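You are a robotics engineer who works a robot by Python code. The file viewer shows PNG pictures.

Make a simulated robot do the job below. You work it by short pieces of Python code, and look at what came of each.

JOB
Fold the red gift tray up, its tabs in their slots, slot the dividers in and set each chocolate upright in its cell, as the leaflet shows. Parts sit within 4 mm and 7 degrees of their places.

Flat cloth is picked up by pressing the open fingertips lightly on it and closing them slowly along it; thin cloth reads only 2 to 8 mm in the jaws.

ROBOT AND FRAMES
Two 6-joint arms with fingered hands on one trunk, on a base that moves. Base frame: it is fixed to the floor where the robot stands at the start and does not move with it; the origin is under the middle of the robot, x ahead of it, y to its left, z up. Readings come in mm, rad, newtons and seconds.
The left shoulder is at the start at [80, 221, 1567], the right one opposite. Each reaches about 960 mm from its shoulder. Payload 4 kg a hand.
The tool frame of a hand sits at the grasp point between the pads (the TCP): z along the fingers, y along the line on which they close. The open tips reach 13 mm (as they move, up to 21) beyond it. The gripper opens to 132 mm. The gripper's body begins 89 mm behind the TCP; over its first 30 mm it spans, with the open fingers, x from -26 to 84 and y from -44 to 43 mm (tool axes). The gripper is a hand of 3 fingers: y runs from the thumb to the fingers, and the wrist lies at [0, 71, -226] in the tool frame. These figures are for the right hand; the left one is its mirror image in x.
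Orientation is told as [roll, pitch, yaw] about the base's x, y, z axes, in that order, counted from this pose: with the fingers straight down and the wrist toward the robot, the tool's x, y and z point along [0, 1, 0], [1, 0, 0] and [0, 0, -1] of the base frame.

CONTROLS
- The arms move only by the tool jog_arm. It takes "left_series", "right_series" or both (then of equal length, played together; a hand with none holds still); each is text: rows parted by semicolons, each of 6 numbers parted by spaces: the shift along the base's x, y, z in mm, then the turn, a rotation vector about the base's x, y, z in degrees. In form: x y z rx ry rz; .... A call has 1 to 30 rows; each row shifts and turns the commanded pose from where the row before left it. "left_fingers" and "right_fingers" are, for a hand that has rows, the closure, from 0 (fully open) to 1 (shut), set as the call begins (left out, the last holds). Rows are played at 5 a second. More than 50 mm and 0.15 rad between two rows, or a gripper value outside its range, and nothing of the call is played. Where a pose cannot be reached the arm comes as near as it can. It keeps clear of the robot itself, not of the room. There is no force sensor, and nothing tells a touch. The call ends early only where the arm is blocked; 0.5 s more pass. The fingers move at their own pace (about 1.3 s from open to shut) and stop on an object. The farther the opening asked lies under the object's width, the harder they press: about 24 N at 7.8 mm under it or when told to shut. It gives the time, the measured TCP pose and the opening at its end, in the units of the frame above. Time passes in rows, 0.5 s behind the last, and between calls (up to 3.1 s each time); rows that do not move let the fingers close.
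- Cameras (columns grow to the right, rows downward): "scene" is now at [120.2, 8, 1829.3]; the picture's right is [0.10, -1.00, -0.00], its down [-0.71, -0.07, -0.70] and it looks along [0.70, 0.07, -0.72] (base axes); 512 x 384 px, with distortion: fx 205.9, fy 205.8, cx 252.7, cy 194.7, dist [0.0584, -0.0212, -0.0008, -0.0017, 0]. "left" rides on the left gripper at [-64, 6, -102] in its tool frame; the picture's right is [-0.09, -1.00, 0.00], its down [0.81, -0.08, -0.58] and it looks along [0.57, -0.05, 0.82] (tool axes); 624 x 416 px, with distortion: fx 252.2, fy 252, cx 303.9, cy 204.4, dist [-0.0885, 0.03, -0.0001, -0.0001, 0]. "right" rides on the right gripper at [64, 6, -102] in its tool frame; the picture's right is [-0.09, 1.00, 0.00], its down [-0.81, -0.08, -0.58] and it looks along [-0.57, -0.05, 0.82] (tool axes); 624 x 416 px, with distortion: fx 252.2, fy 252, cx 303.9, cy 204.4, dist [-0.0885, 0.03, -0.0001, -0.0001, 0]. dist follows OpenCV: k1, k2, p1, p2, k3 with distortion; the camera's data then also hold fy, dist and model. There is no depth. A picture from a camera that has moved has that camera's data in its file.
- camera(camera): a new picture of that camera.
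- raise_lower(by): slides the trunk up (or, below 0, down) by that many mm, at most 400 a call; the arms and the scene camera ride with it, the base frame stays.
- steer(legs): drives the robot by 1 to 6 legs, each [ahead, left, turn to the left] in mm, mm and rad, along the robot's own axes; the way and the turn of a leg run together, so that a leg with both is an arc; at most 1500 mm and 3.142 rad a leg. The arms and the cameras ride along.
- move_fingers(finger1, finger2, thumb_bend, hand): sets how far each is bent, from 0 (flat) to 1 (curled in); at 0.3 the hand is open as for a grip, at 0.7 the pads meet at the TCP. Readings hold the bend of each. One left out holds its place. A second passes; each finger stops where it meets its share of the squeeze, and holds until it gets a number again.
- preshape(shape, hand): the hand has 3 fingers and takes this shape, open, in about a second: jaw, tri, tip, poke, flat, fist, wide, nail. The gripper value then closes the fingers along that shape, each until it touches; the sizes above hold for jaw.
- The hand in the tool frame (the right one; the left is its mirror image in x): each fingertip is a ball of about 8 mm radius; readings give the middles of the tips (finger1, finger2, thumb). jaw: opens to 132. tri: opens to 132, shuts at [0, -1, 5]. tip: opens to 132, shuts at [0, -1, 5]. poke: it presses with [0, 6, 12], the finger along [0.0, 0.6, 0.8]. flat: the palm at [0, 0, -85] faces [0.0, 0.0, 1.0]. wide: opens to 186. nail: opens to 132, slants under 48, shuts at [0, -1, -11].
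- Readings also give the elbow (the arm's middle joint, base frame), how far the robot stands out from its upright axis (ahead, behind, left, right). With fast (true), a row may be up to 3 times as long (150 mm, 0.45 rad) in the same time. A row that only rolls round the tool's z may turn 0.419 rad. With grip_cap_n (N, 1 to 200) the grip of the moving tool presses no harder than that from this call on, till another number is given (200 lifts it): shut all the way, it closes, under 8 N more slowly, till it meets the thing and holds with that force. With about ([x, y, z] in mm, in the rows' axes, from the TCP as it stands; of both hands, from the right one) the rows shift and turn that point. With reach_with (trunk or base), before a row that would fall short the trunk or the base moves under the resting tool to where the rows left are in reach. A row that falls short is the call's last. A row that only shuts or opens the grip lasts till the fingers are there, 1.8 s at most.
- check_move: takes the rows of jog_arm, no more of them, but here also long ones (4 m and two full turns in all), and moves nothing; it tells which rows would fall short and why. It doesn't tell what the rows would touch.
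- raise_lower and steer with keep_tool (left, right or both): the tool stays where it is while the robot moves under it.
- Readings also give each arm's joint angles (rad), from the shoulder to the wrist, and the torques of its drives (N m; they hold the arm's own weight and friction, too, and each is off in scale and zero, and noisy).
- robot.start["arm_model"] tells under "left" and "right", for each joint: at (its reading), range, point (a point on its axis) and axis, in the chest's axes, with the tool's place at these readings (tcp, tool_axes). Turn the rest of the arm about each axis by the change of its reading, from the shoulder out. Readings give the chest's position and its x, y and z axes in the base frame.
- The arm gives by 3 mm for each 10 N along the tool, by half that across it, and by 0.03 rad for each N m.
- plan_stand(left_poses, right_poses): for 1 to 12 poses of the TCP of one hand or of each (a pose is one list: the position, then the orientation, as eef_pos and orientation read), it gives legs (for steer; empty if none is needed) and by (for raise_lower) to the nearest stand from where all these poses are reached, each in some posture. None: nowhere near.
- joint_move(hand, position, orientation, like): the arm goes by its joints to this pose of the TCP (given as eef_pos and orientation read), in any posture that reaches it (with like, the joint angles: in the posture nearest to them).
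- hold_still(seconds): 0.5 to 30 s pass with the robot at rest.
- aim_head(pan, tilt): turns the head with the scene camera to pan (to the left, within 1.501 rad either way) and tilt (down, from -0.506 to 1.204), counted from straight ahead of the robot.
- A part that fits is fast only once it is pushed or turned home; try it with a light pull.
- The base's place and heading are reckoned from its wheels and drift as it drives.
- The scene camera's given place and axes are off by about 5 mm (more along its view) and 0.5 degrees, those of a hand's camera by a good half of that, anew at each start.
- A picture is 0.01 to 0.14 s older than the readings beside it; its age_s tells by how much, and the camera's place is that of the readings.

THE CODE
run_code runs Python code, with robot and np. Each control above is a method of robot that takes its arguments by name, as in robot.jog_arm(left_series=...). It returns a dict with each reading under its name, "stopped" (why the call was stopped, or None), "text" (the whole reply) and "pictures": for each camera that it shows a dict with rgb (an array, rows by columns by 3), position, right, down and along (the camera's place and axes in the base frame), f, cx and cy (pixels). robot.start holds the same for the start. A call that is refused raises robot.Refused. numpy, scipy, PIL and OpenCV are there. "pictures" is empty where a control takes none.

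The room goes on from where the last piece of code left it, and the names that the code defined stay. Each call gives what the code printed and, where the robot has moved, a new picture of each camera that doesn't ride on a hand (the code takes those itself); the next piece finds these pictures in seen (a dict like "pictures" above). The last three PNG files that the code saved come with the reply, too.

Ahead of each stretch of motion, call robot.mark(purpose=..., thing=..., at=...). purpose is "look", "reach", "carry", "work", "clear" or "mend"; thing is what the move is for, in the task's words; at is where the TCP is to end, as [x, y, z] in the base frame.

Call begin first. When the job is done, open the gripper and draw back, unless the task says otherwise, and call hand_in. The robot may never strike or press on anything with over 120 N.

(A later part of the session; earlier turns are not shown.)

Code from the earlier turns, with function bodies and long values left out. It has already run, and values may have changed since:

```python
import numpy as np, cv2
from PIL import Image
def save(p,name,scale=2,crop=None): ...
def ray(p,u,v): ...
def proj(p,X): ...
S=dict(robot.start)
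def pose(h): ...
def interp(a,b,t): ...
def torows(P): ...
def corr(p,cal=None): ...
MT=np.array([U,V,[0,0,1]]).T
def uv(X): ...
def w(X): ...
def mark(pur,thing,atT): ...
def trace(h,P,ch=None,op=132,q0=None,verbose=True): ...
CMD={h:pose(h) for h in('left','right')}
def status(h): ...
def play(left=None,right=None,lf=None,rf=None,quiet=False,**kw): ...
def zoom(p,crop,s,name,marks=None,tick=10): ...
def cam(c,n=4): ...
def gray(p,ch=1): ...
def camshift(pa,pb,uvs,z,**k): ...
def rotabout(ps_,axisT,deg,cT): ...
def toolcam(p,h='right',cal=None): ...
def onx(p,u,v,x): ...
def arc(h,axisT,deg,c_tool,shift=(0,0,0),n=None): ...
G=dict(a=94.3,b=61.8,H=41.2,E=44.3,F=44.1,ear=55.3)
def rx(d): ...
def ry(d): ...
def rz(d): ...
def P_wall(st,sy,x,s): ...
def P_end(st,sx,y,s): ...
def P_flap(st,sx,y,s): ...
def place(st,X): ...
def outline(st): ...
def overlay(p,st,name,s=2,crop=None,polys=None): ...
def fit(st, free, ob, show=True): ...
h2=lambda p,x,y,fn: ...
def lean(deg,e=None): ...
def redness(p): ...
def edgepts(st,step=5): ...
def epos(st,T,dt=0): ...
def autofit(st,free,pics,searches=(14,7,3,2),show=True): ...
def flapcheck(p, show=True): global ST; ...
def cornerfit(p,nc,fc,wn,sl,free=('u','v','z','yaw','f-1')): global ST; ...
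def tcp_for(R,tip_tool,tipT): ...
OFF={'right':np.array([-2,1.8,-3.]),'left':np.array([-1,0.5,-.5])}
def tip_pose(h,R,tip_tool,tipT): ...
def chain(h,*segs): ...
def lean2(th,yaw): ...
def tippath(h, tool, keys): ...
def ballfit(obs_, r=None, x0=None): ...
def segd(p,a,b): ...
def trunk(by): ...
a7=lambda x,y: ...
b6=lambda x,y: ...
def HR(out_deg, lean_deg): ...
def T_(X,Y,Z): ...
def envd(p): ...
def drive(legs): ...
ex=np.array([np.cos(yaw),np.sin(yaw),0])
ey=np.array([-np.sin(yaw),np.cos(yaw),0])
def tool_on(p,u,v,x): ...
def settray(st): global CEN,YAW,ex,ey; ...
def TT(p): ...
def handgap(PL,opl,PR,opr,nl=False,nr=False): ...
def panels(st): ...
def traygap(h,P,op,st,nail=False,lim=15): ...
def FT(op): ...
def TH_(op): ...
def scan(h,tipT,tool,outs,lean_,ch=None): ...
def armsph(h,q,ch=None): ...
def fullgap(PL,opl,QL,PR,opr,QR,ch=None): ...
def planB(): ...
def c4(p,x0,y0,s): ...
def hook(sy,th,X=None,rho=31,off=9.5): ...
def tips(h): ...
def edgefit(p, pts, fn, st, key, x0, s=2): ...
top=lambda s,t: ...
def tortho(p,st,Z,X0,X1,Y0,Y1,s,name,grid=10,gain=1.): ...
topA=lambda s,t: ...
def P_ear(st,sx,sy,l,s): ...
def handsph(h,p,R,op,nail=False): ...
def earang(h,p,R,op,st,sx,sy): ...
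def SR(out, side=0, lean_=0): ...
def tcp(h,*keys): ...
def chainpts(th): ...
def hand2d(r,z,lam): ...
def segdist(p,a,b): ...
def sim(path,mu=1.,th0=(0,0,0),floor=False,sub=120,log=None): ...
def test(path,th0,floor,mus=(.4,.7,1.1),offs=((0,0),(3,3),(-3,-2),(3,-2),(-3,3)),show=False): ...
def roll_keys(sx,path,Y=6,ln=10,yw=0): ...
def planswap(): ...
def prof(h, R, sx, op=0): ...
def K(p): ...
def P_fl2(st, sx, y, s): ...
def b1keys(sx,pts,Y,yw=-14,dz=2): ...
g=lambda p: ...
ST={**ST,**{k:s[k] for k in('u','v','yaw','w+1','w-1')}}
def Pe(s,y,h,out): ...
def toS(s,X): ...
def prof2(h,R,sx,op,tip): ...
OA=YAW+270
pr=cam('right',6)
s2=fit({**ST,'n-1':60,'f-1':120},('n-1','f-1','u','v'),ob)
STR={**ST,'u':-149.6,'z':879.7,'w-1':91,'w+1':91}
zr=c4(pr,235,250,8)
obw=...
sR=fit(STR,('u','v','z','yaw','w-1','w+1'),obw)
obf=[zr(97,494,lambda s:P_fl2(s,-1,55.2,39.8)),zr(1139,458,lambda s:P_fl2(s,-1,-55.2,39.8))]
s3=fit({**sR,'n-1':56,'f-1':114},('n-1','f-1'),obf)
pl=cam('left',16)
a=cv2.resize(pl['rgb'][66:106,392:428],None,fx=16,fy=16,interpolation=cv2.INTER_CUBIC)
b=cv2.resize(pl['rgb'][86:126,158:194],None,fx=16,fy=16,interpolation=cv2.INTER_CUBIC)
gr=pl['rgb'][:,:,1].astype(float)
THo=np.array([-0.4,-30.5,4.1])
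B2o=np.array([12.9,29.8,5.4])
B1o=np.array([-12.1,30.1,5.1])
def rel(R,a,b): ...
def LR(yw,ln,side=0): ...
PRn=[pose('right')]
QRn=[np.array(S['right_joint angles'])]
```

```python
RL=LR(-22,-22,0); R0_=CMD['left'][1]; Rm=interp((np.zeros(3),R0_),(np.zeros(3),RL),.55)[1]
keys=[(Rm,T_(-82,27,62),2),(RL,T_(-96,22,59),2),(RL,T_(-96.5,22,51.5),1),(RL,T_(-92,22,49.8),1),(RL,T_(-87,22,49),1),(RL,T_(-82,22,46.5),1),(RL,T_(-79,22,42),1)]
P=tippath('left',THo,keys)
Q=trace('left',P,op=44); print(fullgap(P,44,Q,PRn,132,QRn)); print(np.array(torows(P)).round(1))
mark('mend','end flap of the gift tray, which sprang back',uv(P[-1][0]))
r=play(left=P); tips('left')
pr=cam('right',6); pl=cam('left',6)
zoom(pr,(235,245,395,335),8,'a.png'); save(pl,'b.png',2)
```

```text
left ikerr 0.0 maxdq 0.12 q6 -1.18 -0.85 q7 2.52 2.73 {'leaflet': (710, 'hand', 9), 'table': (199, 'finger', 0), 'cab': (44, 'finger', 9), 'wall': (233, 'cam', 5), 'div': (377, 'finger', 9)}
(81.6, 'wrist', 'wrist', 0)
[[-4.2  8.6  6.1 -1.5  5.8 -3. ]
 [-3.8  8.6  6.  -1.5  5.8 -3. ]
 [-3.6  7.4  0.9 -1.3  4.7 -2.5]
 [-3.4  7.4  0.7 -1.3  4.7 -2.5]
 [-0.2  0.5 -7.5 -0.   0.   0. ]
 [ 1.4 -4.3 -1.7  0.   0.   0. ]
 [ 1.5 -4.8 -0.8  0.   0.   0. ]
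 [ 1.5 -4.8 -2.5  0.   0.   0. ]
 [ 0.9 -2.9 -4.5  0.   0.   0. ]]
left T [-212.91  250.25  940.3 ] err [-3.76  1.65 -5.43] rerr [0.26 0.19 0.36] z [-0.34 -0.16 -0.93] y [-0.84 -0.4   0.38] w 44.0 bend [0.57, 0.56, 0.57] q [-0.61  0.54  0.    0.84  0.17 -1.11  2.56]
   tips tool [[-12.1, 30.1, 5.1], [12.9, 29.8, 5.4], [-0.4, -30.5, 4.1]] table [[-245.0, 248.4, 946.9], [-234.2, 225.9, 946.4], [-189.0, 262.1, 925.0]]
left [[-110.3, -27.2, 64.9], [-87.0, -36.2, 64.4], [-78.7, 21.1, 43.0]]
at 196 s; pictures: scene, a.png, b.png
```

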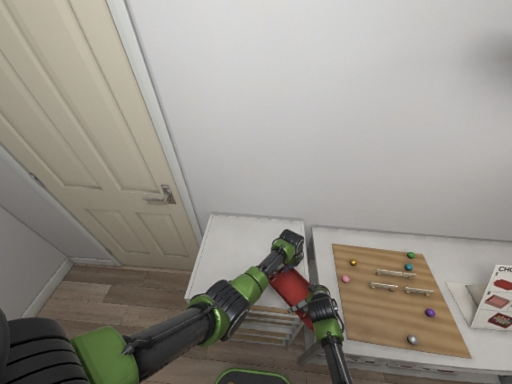

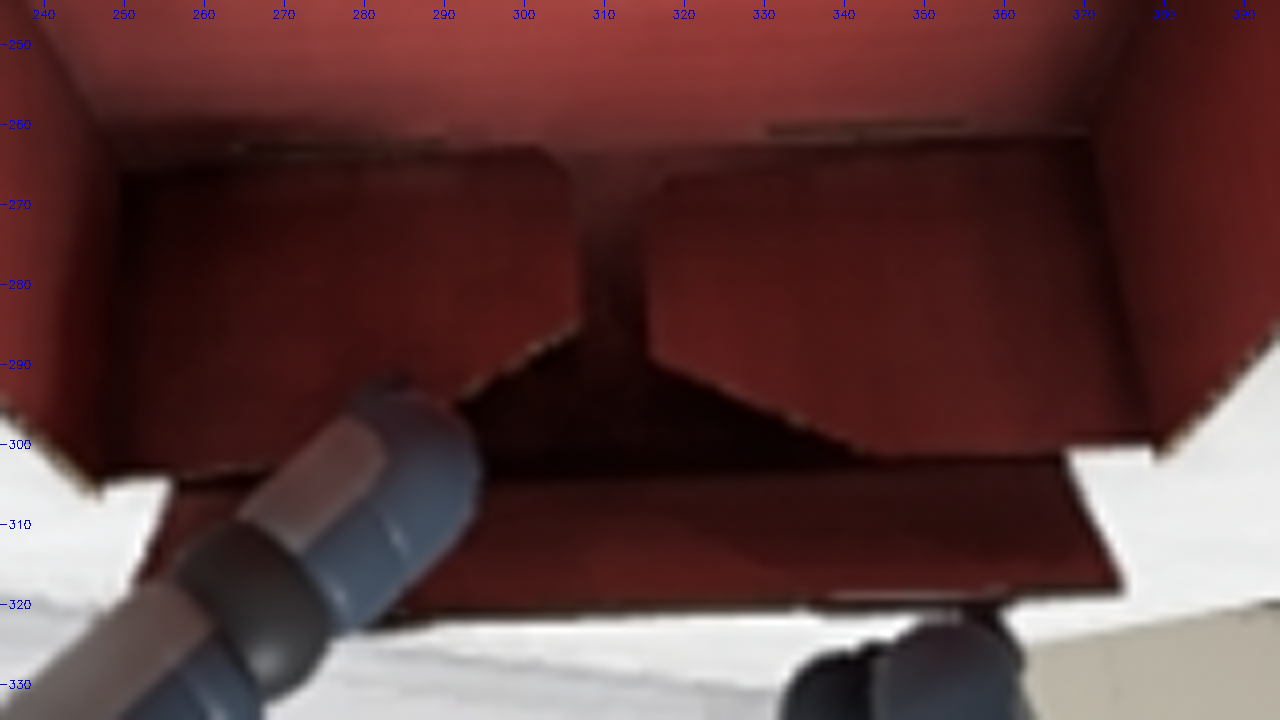

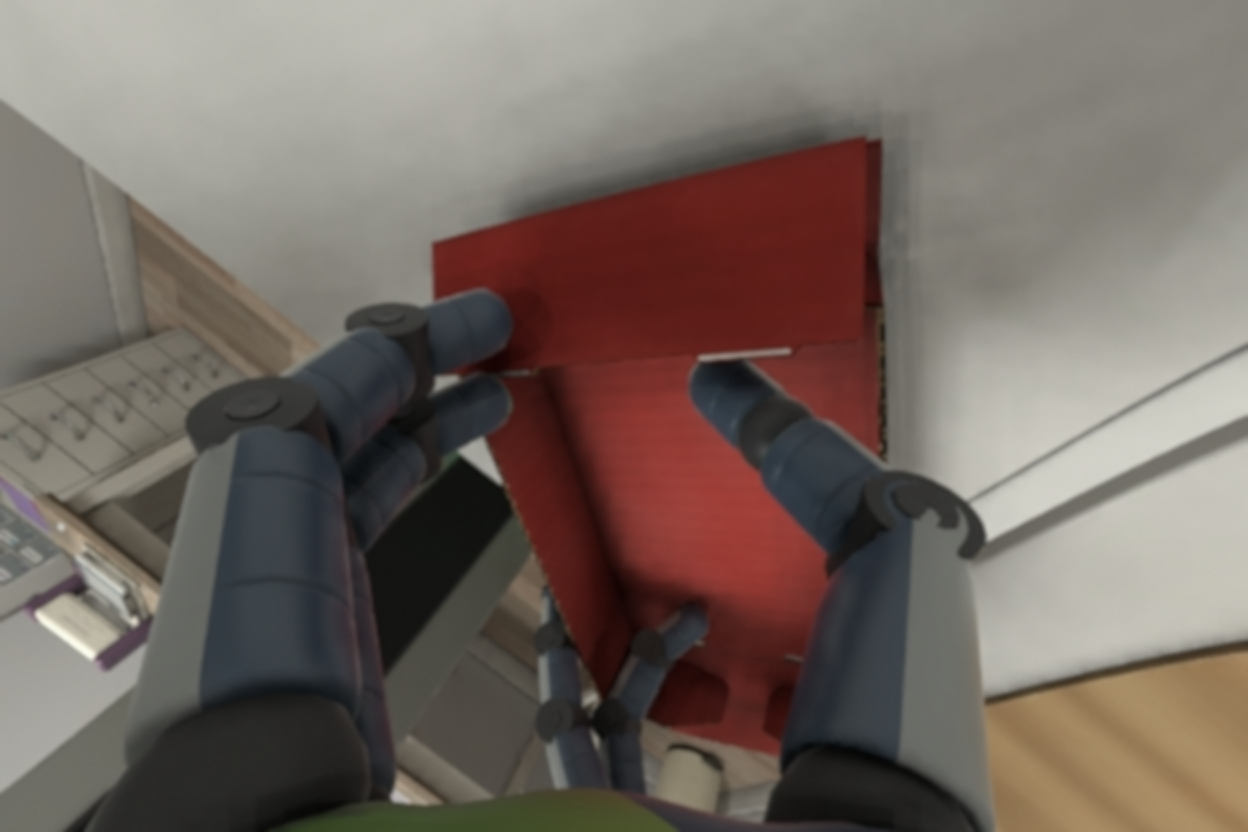

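```python
zoom(pl,(400,55,460,185),8,'a.png')
zoom(pl,(195,105,275,205),8,'b.png')
ob=[h2(pl,881,139,lambda s:P_end(s,-1,60.9,G['E'])),h2(pl,864,137,lambda s:P_fl2(s,-1,58.3,0)),h2(pl,432,243,lambda s:P_fl2(s,-1,-58.3,0)),h2(pl,862,340,lambda s:P_fl2(s,-1,55.2,39.8)),
    h2(pl,881,305,lambda s:P_wall(s,1,-95.2,41.5))]
s1=fit({**ST,'n-1':45,'f-1':100,'g-1':45},('n-1','f-1','g-1'),ob)
s2=fit({**ST,'n-1':45,'f-1':100,'g-1':45},('n-1','f-1','g-1','u','v'),ob)
zr=c4(pr,235,245,8)
obf=[zr(1122,592,lambda s:P_fl2(s,-1,-55.2,39.8))]
s3=fit({**sR,'n-1':45,'f-1':100,'g-1':45},('n-1','f-1'),obf)
for s_ in (s1,s2,s3): print(P_end(s_,-1,0,G['E']),P_fl2(s_,-1,0,0),P_fl2(s_,-1,0,39.8))
```

```text
{'n-1': 41.7, 'f-1': 116.4, 'g-1': 30.8} res [0.8 2.  2.2 1.4 4.9]
{'n-1': 44.0, 'f-1': 112.8, 'g-1': 30.5, 'u': -147.4, 'v': 193.6} res [1.5 0.5 0.5 1.  2. ]
{'n-1': 45.6, 'f-1': 103.0} res [0.]
[-127.61    0.     28.03] [-128.93    0.     32.23] [-91.98   0.    47.02]
[-126.49    0.     29.24] [-127.67    0.     33.48] [-91.1    0.    49.18]
[-125.66    0.     30.08] [-125.61    0.     34.48] [-91.65   0.    55.24]
at 196 s; pictures: a.png, b.png
```

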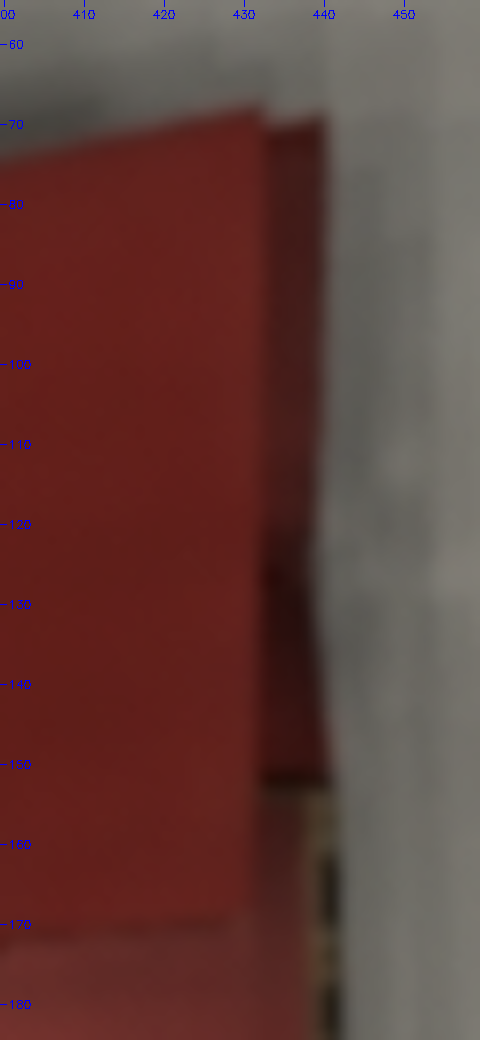

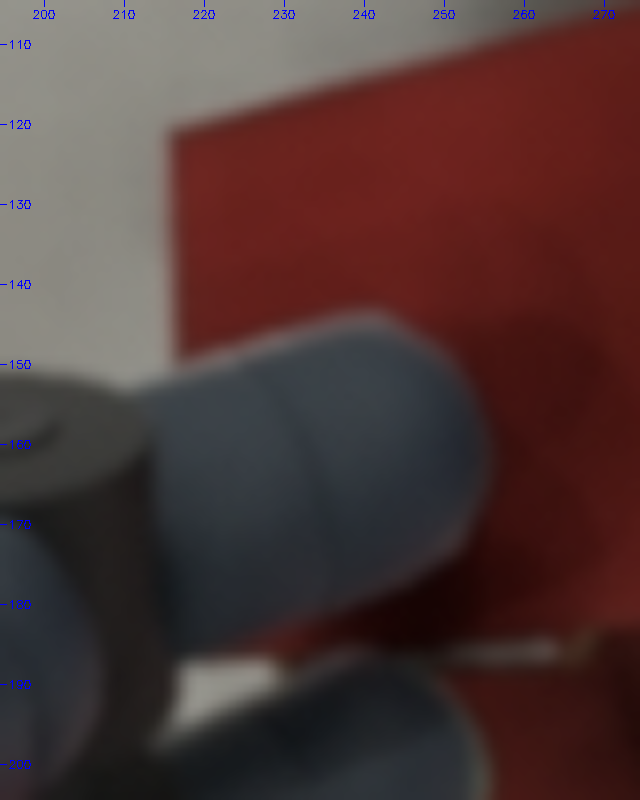

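```python
for yw,ln in [(-23,18),(-23,11),(-43,0),(-43,18),(-35,-15)]:
    print(yw,ln,rel(LR(yw,ln),THo,B2o).round(1),rel(LR(yw,ln),THo,B1o).round(1))
stn={**ST,'n-1':44,'f-1':102,'w-1':90}
keys=[(LR(-22,-16),T_(-76,21,60),1),(LR(-22,-9),T_(-88,22,71),1),(LR(-22,-2),T_(-106,22,70),1),(LR(-23,5),T_(-122,22,62),1),(LR(-23,12),T_(-132,22,55),1),(LR(-23,18),T_(-133,22,50),1)]
P=tippath('left',THo,keys)
Pd=[interp(a,b,t) for a,b in zip(P[:-1],P[1:]) for t in (0,.25,.5,.75)]+[P[-1]]
Q=trace('left',P,op=44); print(fullgap(P,44,Q,PRn,132,QRn)); print(traygap('left',Pd[2:],44,stn)); print(np.array(torows(P)).round(1))
```

```text
-23 18 [-10.  -57.6 -19.9] [-33.2 -48.2 -19.7]
-23 11 [-10.8 -59.5 -12.8] [-33.9 -50.  -12.5]
-43 0 [-31.4 -53.2  -1.3] [-49.9 -36.3  -1. ]
-43 18 [-29.1 -50.7 -19.9] [-47.7 -33.9 -19.7]
-35 -15 [-22.7 -55.6  14.4] [-43.3 -41.5  14.7]
left ikerr 0.0 maxdq 0.22 q6 -1.14 -0.87 q7 1.81 2.55 {'leaflet': (710, 'hand', 0), 'table': (204, 'finger', 0), 'cab': (33, 'finger', 6), 'wall': (235, 'cam', 5), 'div': (377, 'finger', 0)}
(97.9, 'wrist', 'wrist', 0)
{'f-1': (5.1, 'thumb tip', 0), 'e-1+1': (14.8, 'thumb tip', 0), 'n-1': (9.6, 'f tip', 22)}
[[ -1.5  -3.1  15.1  -0.4  -6.   -0. ]
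 [ -4.1  11.8   7.5  -0.5  -7.    0. ]
 [ -6.4  17.2  -4.7  -0.5  -7.   -0. ]
 [ -5.3  15.8 -11.7  -0.5  -7.   -1. ]
 [ -3.    9.5 -10.8  -0.6  -7.   -0. ]
 [  0.1   0.9  -8.2  -0.5  -6.   -0. ]]
at 196 s; pictures: none, as the robot has not moved
```

```python
mark('reach','end wall of the gift tray',uv(P[-1][0]))
r=play(left=P); tips('left')
pr=cam('right',6); pl=cam('left',8)
zoom(pr,(235,245,395,335),8,'a.png'); save(pl,'b.png',2)
```

```text
left T [-256.09  287.38  926.1 ] err [-4.03  2.97 -6.87] rerr [-0.3   0.    0.25] z [ 0.28  0.12 -0.95] y [-0.87 -0.39 -0.31] w 44.0 bend [0.57, 0.56, 0.57] q [-0.29  0.23  0.    1.14  1.   -0.87  1.8 ]
   tips tool [[-12.1, 30.1, 5.1], [12.9, 29.8, 5.4], [-0.4, -30.5, 4.1]] table [[-285.7, 287.2, 911.9], [-275.1, 264.6, 911.9], [-228.6, 300.2, 931.6]]
left [[-166.6, -26.5, 29.9], [-143.4, -35.8, 29.9], [-133.7, 21.9, 49.6]]
at 198 s; pictures: scene, a.png, b.png
```

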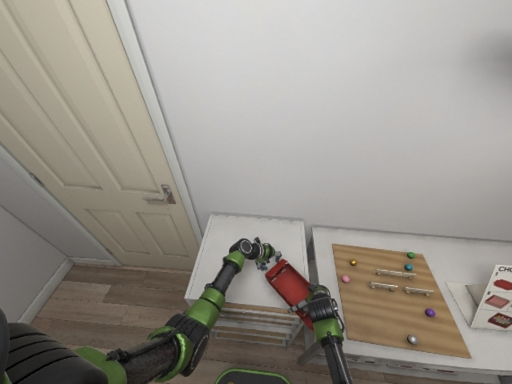

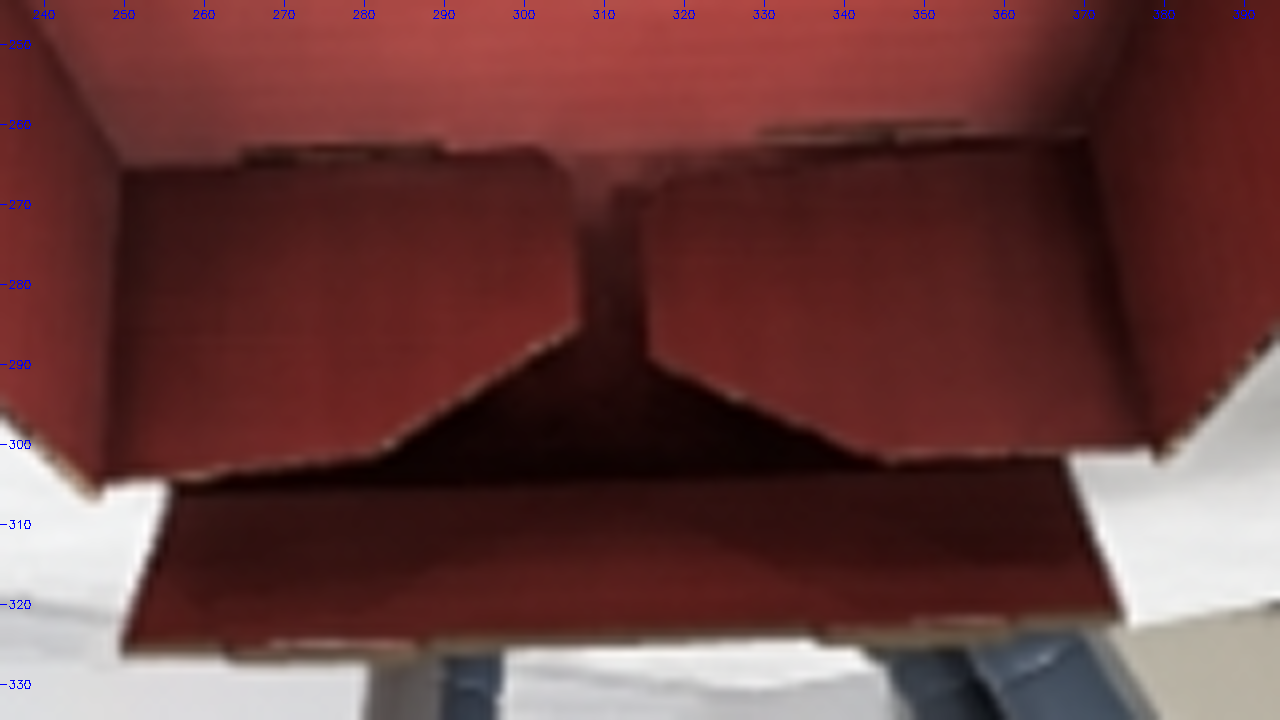

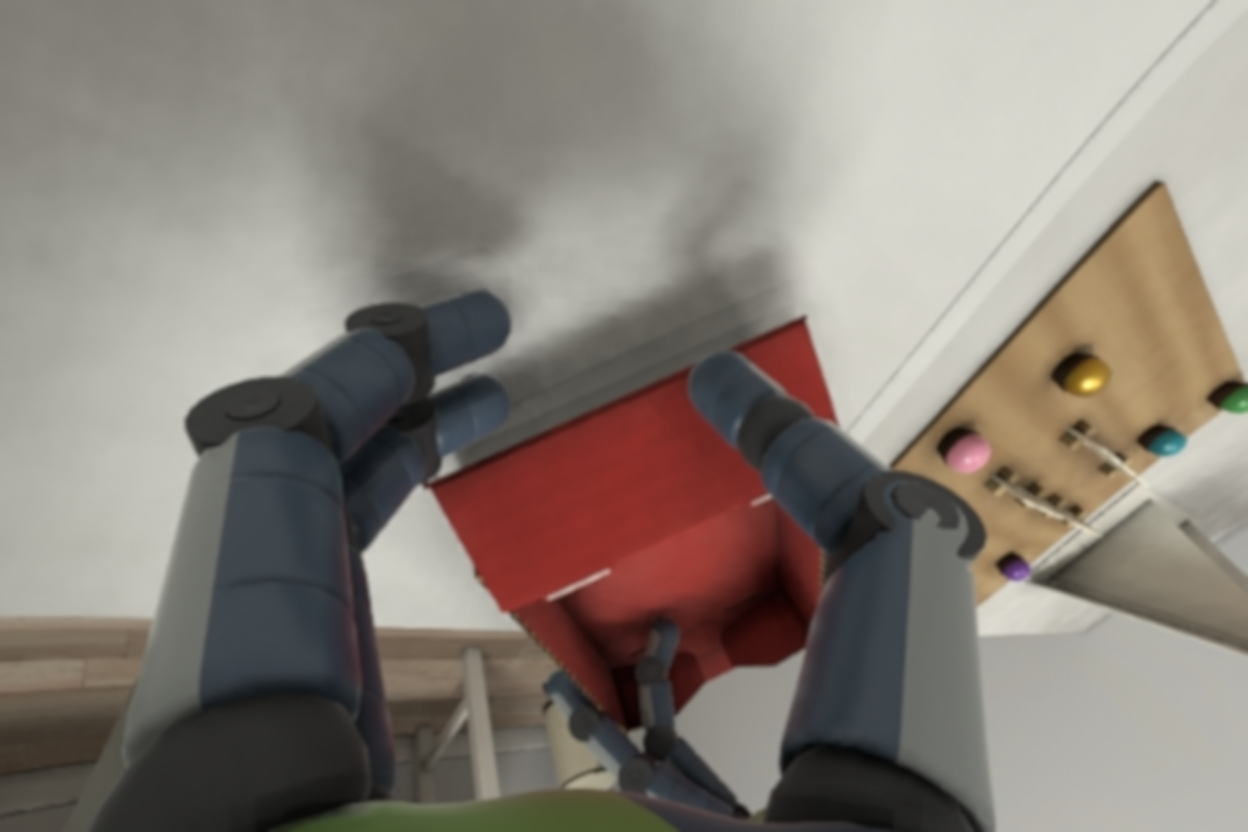

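```python
zoom(pl,(200,230,320,320),8,'a.png'); zoom(pl,(370,145,430,215),10,'b.png')
ob=[h2(pl,424,486,lambda s:P_end(s,-1,-60.9,G['E'])),h2(pl,806,316,lambda s:P_end(s,-1,60.9,G['E'])),h2(pl,504,611,lambda s:P_fl2(s,-1,-55.2,39.8)),h2(pl,434,485,lambda s:P_fl2(s,-1,-58.3,0))]
s1=fit({**ST,'n-1':45,'f-1':100,'g-1':35},('n-1','f-1'),ob)
s2=fit({**ST,'n-1':45,'f-1':100,'g-1':35},('n-1','f-1','u','v'),ob)
zr=c4(pr,235,245,8)
obf=[zr(1123,619,lambda s:P_fl2(s,-1,-55.2,39.8)),zr(121,653,lambda s:P_fl2(s,-1,55.2,39.8))]
s3=fit({**sR,'n-1':45,'f-1':100,'g-1':35},('n-1','f-1'),obf)
for s_ in (s1,s2,s3): print(P_end(s_,-1,0,G['E']),P_fl2(s_,-1,0,0),P_fl2(s_,-1,0,39.8))
for (u,v) in ((548,599),(609,571)):
    o,d=ray(corr(pl),u/2-.25,v/2-.25); q=[TT(uv(o+d*t)) for t in np.linspace(50,250,2001)]; q=np.array(q); k=np.abs(q[:,2]-(P_fl2(s1,-1,0,41)[2])).argmin(); print(q[k].round(1))
```

```text
{'n-1': 41.2, 'f-1': 100.2} res [1.7 1.4 0.4 1.6]
{'n-1': 42.5, 'f-1': 99.8, 'u': -146.7, 'v': 194.1} res [1.5 0.9 0.2 1.8]
{'n-1': 48.0, 'f-1': 97.9} res [0.3 0.3]
[-127.9    0.    27.7] [-128.95    0.     31.98] [-97.87   0.    56.83]
[-127.23    0.     28.45] [-128.19    0.     32.74] [-96.71   0.    57.1 ]
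[-124.4     0.     31.26] [-124.94    0.     35.63] [-91.99   0.    57.96]
[-95.2 -42.5  57.6]
[-95.2 -23.3  57.6]
at 198 s; pictures: a.png, b.png
```

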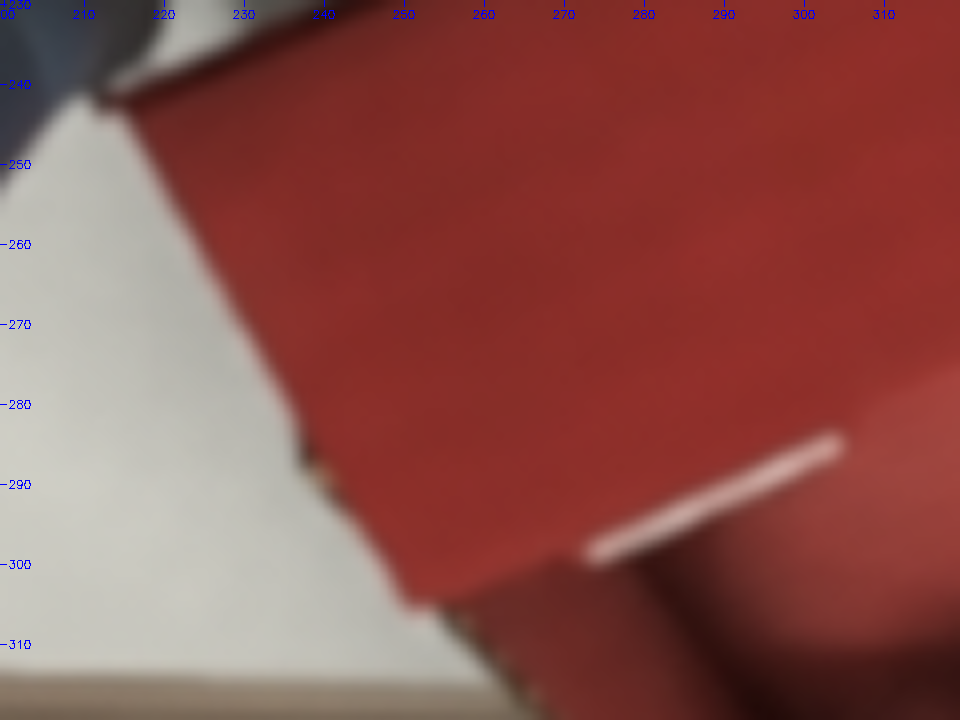

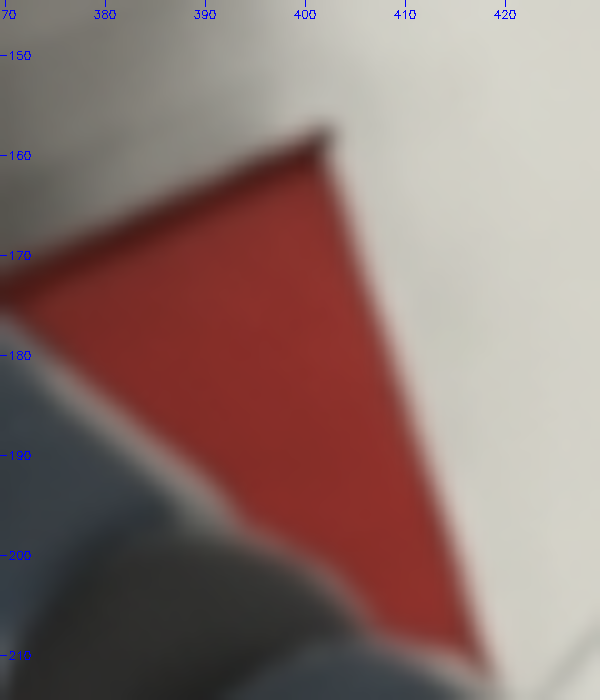

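```python
keys=[(LR(-23,18),T_(-127,22,51.5),1),(LR(-23,17),T_(-121.5,22,52),1),(LR(-23,13),T_(-118,22,47.5),1),(LR(-23,11),T_(-117,22,43.5),1),(LR(-23,11),T_(-116,22,40.3),1)]
P=tippath('left',THo,keys)
print([(TT(t)+rel(R,THo,B2o)).round(1).tolist() for R,t,n in keys])
mark('work','end wall of the gift tray: crease its rim',uv(P[-1][0]))
r=play(left=P); tips('left')
pr=cam('right',6); pl=cam('left',8)
zoom(pr,(235,245,395,335),8,'a.png'); save(pl,'b.png',2)
```

```text
[[-137.0, -35.6, 31.6], [-131.6, -35.9, 33.1], [-128.6, -37.0, 32.7], [-127.8, -37.5, 30.7], [-126.8, -37.5, 27.5]]
left T [-243.78  278.77  926.6 ] err [-3.74  6.13 -0.4 ] rerr [ 0.64 -0.6   0.24] z [ 0.18  0.09 -0.98] y [-0.89 -0.4  -0.2 ] w 44.7 bend [0.57, 0.56, 0.56] q [-0.36  0.24  0.    1.16  0.82 -0.87  1.97]
   tips tool [[-12.1, 30.1, 5.1], [11.4, 30.7, 4.9], [-0.4, -30.5, 4.1]] table [[-274.7, 278.2, 915.5], [-265.6, 256.5, 915.5], [-215.9, 291.7, 928.8]]
left [[-152.4, -25.6, 33.5], [-130.9, -35.3, 33.5], [-118.6, 24.4, 46.8]]
at 199 s; pictures: scene, a.png, b.png
```

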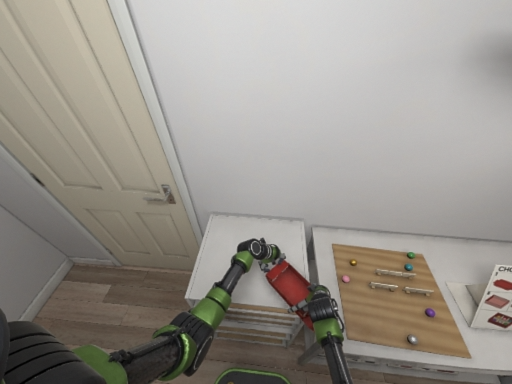

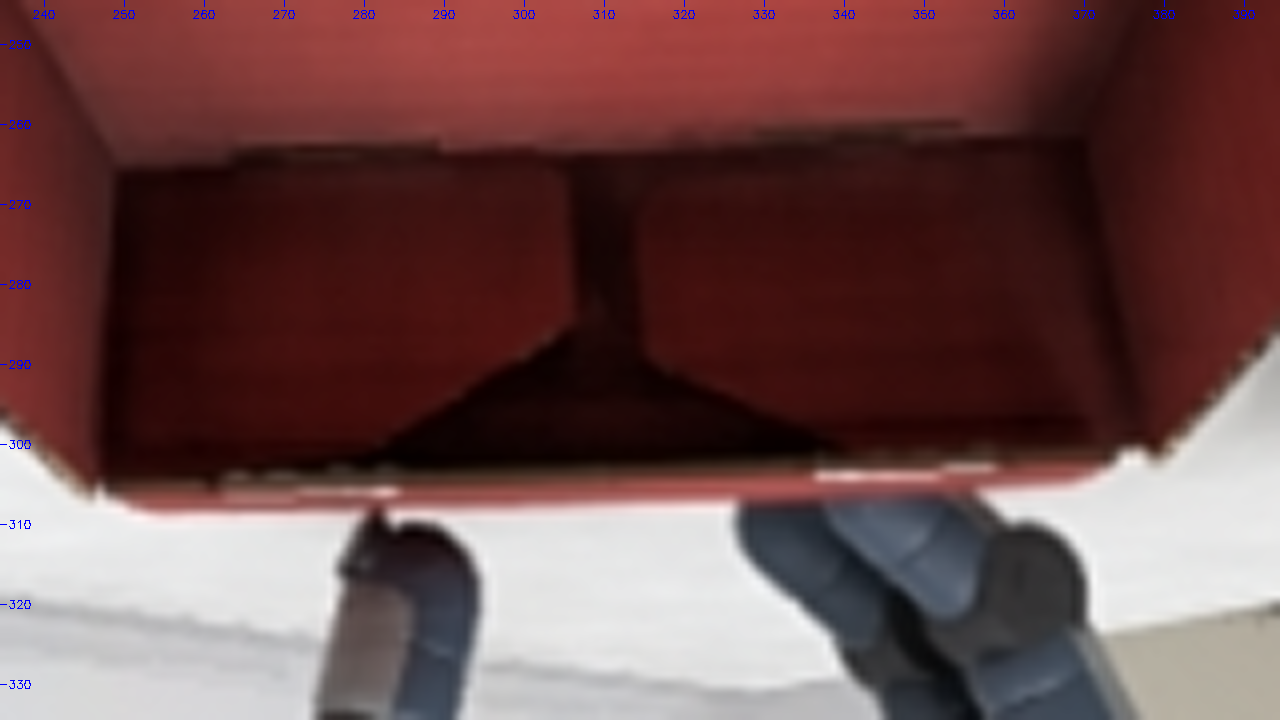

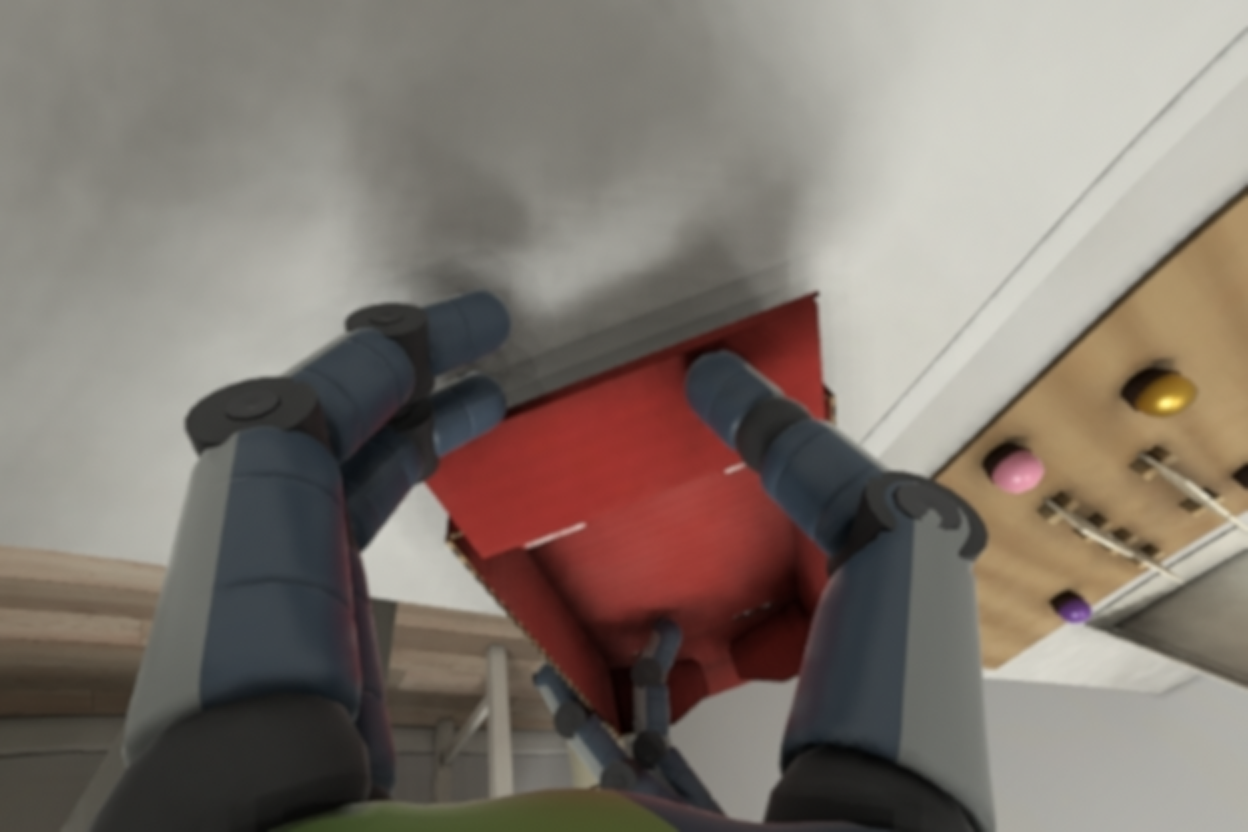

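```python
zoom(pl,(330,135,425,215),11,'a.png'); zoom(pr,(240,295,310,330),16,'b.png')
ob=[h2(pl,817,292,lambda s:P_end(s,-1,60.9,G['E'])),h2(pl,482,558,lambda s:P_fl2(s,-1,-55.2,39.8)),h2(pl,446,538,lambda s:P_wall(s,-1,-95.2,41.5)),h2(pl,833,393,lambda s:P_wall(s,1,-95.2,41.5))]
for g_ in (50,80,110):
    s1=fit({**ST,'w-1':89,'n-1':56,'f-1':110,'g-1':g_},('n-1','f-1','u','v'),ob); print(P_end(s1,-1,0,G['E']),P_fl2(s1,-1,0,0),P_fl2(s1,-1,0,39.8))
zr=c4(pr,235,245,8)
obf=[zr(1115,458,lambda s:P_fl2(s,-1,-55.2,39.8)),zr(105,490,lambda s:P_fl2(s,-1,55.2,39.8)),zr(150,513,lambda s:P_fl2(s,-1,58.3,0)+[0,0,1]),zr(1075,481,lambda s:P_fl2(s,-1,-58.3,0)+[0,0,1])]
s3=fit({**sR,'n-1':55,'f-1':120,'g-1':80},('n-1','f-1','g-1'),obf); print(P_end(s3,-1,0,G['E']),P_fl2(s3,-1,0,0),P_fl2(s3,-1,0,39.8))
```

```text
{'n-1': 49.2, 'f-1': 122.4, 'u': -147.6, 'v': 194.7} res [0.4 0.4 2.7 2.4]
[-123.7     0.     31.88] [-122.99    0.     36.22] [-83.62   0.    42.04]
{'n-1': 49.0, 'f-1': 123.0, 'u': -147.8, 'v': 194.6} res [0.3 0.7 3.  2.1]
[-123.81    0.     31.79] [-121.04    0.     35.2 ] [-81.62   0.    40.71]
{'n-1': 48.9, 'f-1': 121.4, 'u': -147.9, 'v': 194.6} res [0.5 1.3 3.2 2. ]
[-123.85    0.     31.74] [-119.75    0.     33.33] [-80.51   0.    39.99]
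{'n-1': 51.9, 'f-1': 118.3, 'g-1': 81.9} res [0.6 0.  0.7 0.2]
[-122.19    0.     33.12] [-119.14    0.     36.3 ] [-79.93   0.    43.1 ]
at 199 s; pictures: a.png, b.png
```

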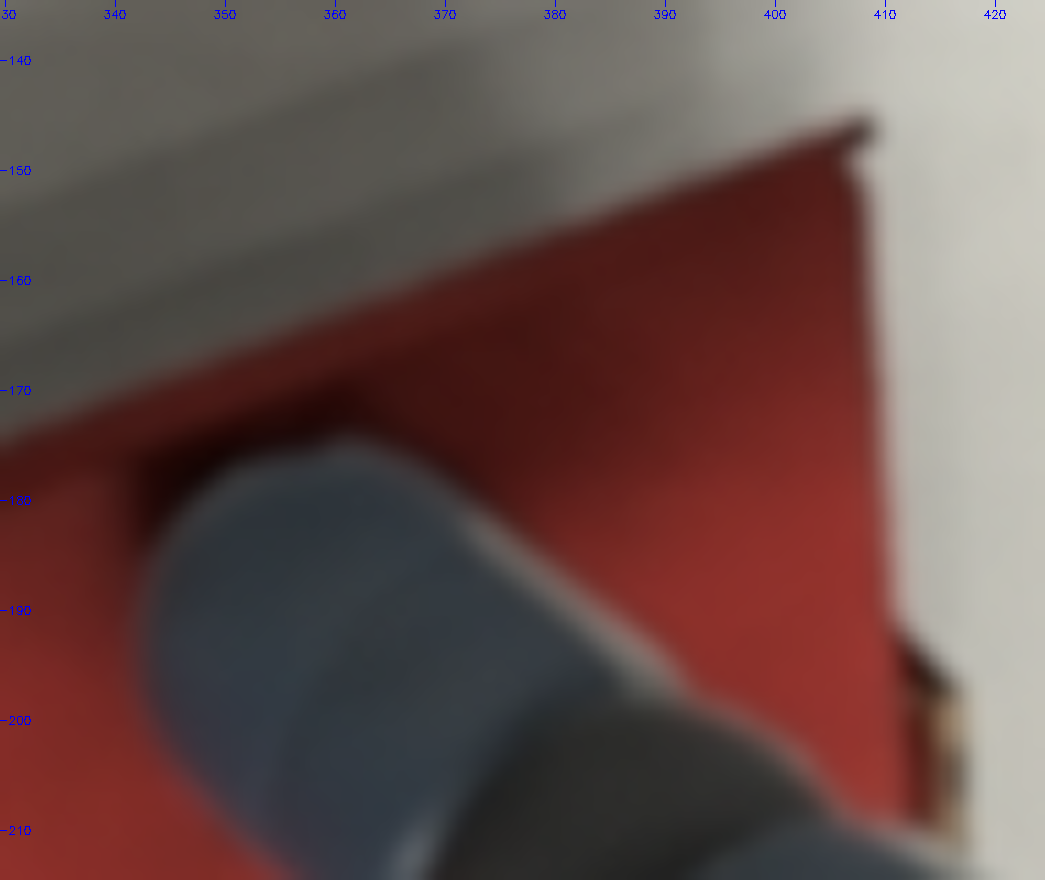

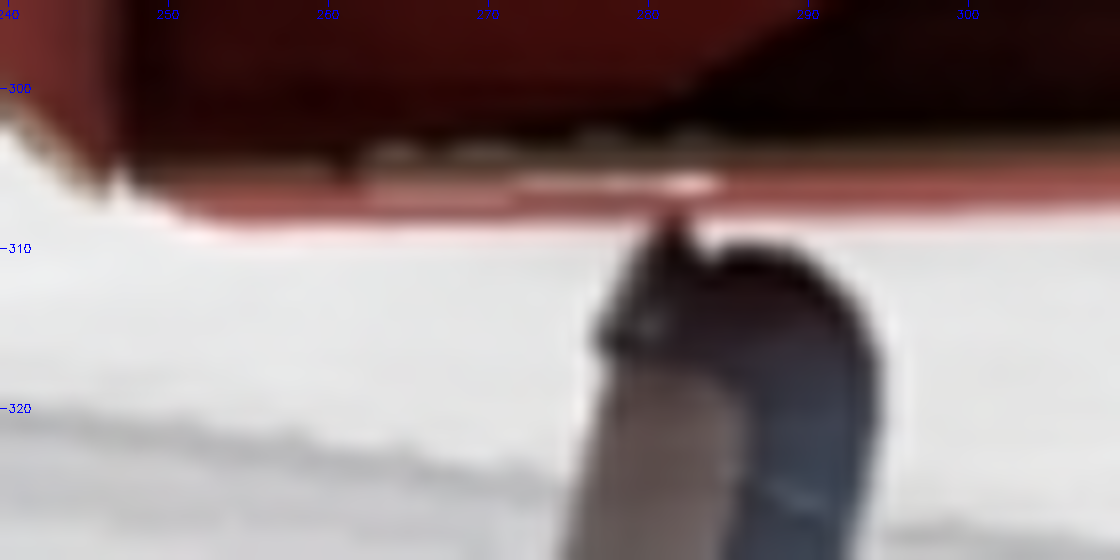

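```python
def kB2(yw,ln,r,Z,Yt=22):
    R=LR(yw,ln); d=rel(R,THo,B2o); return (R,T_(-r-d[0],Yt,Z-d[2]),1)
def kTH(yw,ln,r,Z,Yt=22): return (LR(yw,ln),T_(-r,Yt,Z),1)
keys=[kB2(-23,17,126.3,32),kB2(-30,19,119.3,36),kB2(-37,16,112.4,37.5),kB2(-43,11,107.5,38),kB2(-45,4,106.7,38),
      kTH(-45,-3,73,38.5),kTH(-42,-10,75,34),kTH(-37,-16,77,33),kTH(-32,-22,79,32.5),kTH(-26,-25,81.5,31.5),kTH(-23,-25,83.5,29)]
P=tippath('left',THo,keys)
for R,t,n in keys: print(TT(t).round(1),(TT(t)+rel(R,THo,B2o)).round(1),(TT(t)+rel(R,THo,B1o)).round(1))
Q=trace('left',P,op=44); print(fullgap(P,44,Q,PRn,132,QRn)); print(np.array(torows(P)).round(1)); print(np.linalg.norm(np.array(torows(P))[:,3:],axis=1).round(1))
print(traygap('left',P[5:],44,{**ST,'n-1':90,'f-1':180,'w-1':90}))
```

```text
[-116.2   22.    50.9] [-126.3  -35.9   32. ] [-149.5  -26.5   32.2]
[-102.5   22.    56.9] [-119.3  -33.7   36. ] [-141.1  -21.5   36.2]
[-88.4  22.   55.4] [-112.4  -32.    37.5] [-132.6  -17.3   37.7]
[-77.   22.   50.8] [-107.5  -30.2   38. ] [-126.   -13.4   38.2]
[-73.6  22.   43.5] [-106.7  -29.9   38. ] [-124.6  -12.4   38.3]
[-73.   22.   38.5] [-106.2  -30.    40.4] [-124.1  -12.6   40.7]
[-75.  22.  34.] [-105.   -31.2   43.2] [-123.7  -14.7   43.5]
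[-77.  22.  33.] [-101.5  -32.6   48.4] [-121.6  -17.7   48.7]
[-79.   22.   32.5] [-97.6 -32.9  53.9] [-118.9  -19.8   54.3]
[-81.5  22.   31.5] [-93.7 -33.4  55.8] [-116.3  -22.6   56.2]
[-83.5  22.   29. ] [-92.8 -34.   53.3] [-115.9  -24.4   53.7]
left ikerr 0.0 maxdq 0.16 q6 -1.14 -0.86 q7 1.72 2.53 {'leaflet': (705, 'hand', 10), 'table': (198, 'finger', 11), 'cab': (30, 'finger', 0), 'wall': (239, 'cam', 11), 'div': (372, 'finger', 10)}
(93.0, 'wrist', 'wrist', 9)
[[ 0.3  0.1  7.4 -0.5 -6.   0. ]
 [ 4.9 -9.3  4.9 -0.3 -2.  -7. ]
 [ 5.1 -9.8  0.1  0.8  2.9 -7. ]
 [ 4.4 -7.7 -1.9  1.9  4.6 -6. ]
 [ 1.5 -2.3 -3.5  3.1  6.3 -2. ]
 [ 0.6 -0.8 -1.3  3.2  6.2 -0. ]
 [-0.4  0.1 -0.9  3.   6.3  3. ]
 [-0.4 -0.9  2.   2.2  5.6  5. ]
 [ 0.1 -0.8  2.4  1.7  5.8  5. ]
 [-0.4 -0.5  0.4  0.6  2.9  6. ]
 [-0.8  0.6 -2.5  0.  -0.   3. ]]
[6.  7.3 7.6 7.8 7.3 7.  7.6 7.8 7.8 6.7 3. ]
{'n-1': (1.1, 'f tip', 3), 'f-1': (1.1, 'f tip', 3), 'e-1-1': (4.1, 'f tip', 3), 'e-1+1': (3.0, 'thumb tip', 6), 'w+1': (7.2, 'thumb mid', 6)}
at 199 s; pictures: none, as the robot has not moved
```

```python
Pall=P
mark('work','end wall and flap of the gift tray',uv(Pall[7][0]))
r=play(left=Pall[:8]); tips('left')
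pr=cam('right',6); pl=cam('left',8)
zoom(pr,(235,245,395,335),8,'a.png'); save(pl,'b.png',2)
```

```text
left T [-216.18  257.81  925.8 ] err [-4.85  3.23 -6.03] rerr [0.2  0.27 0.11] z [-0.18 -0.01 -0.98] y [-0.98 -0.09  0.18] w 44.8 bend [0.57, 0.57, 0.56] q [-0.53  0.44  0.    0.95  0.47 -1.12  2.03]
   tips tool [[-12.1, 30.1, 5.1], [12.4, 29.3, 4.7], [-0.4, -30.5, 4.1]] table [[-247.7, 267.1, 926.2], [-244.6, 242.8, 926.3], [-187.0, 260.9, 916.3]]
left [[-125.1, -15.2, 44.2], [-106.2, -31.0, 44.3], [-76.4, 21.5, 34.3]]
at 201 s; pictures: scene, a.png, b.png
```

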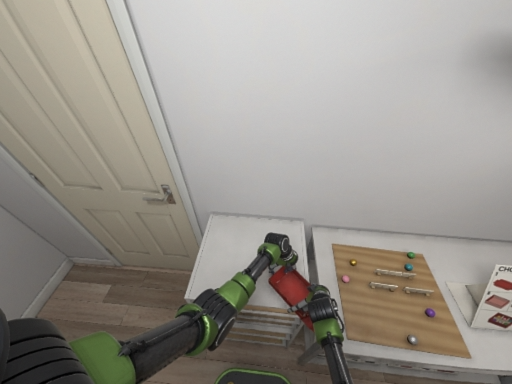

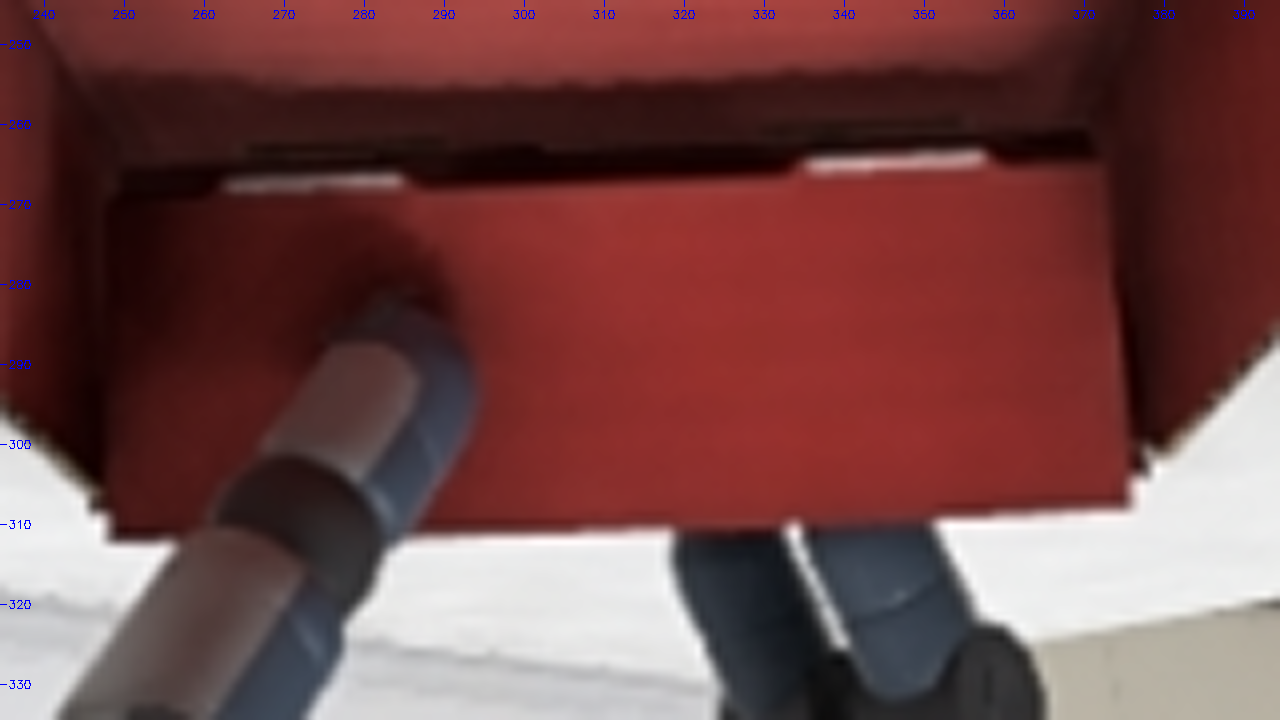

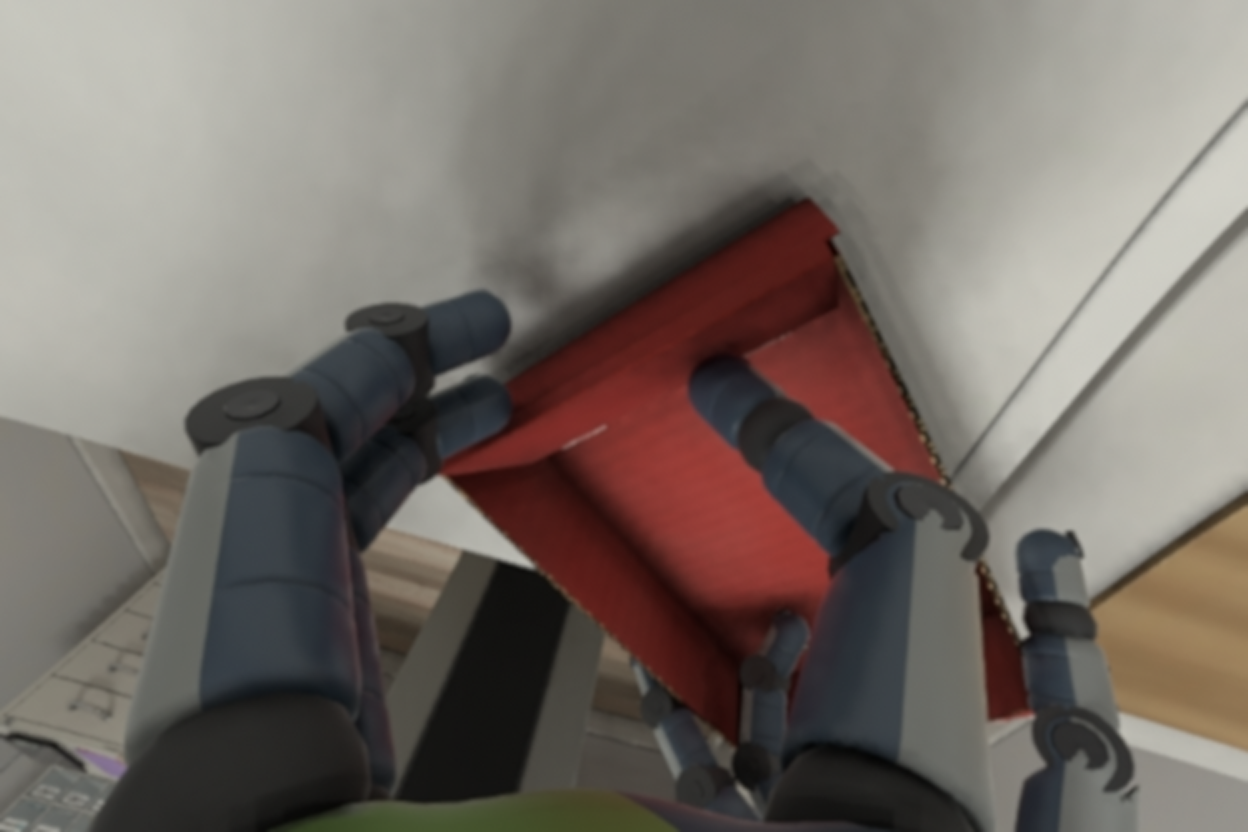

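```python
keys=[kTH(-38,-17,76.5,33),kTH(-33,-23,78.5,33),kTH(-27,-26,81,32),kTH(-23,-26,83,29.5)]
P=tippath('left',THo,keys)
for R,t,n in keys: print(TT(t).round(1),(TT(t)+rel(R,THo,B2o)).round(1))
mark('work','end flap of the gift tray',uv(P[-1][0]))
r=play(left=P); tips('left')
pr=cam('right',6); pl=cam('left',8)
zoom(pr,(235,245,395,335),8,'a.png'); save(pl,'b.png',2)
```

```text
[-76.5  22.   33. ] [-101.8  -31.9   49.4]
[-78.5  22.   33. ] [-97.9 -32.2  55.4]
[-81.  22.  32.] [-94.  -32.8  57.3]
[-83.   22.   29.5] [-92.2 -33.6  54.8]
left T [-213.43  255.33  928.8 ] err [-2.19  3.12 -6.26] rerr [0.02 0.08 0.09] z [-0.4  -0.18 -0.9 ] y [-0.82 -0.37  0.44] w 44.2 bend [0.57, 0.57, 0.57] q [-0.62  0.65  0.    0.61  0.14 -1.04  2.54]
   tips tool [[-12.1, 30.1, 5.1], [12.4, 29.3, 4.7], [-0.4, -30.5, 4.1]] table [[-245.1, 254.4, 937.5], [-234.3, 232.4, 937.4], [-190.2, 266.2, 911.7]]
left [[-114.5, -22.8, 55.5], [-91.6, -31.5, 55.4], [-82.4, 23.2, 29.7]]
at 203 s; pictures: scene, a.png, b.png
```

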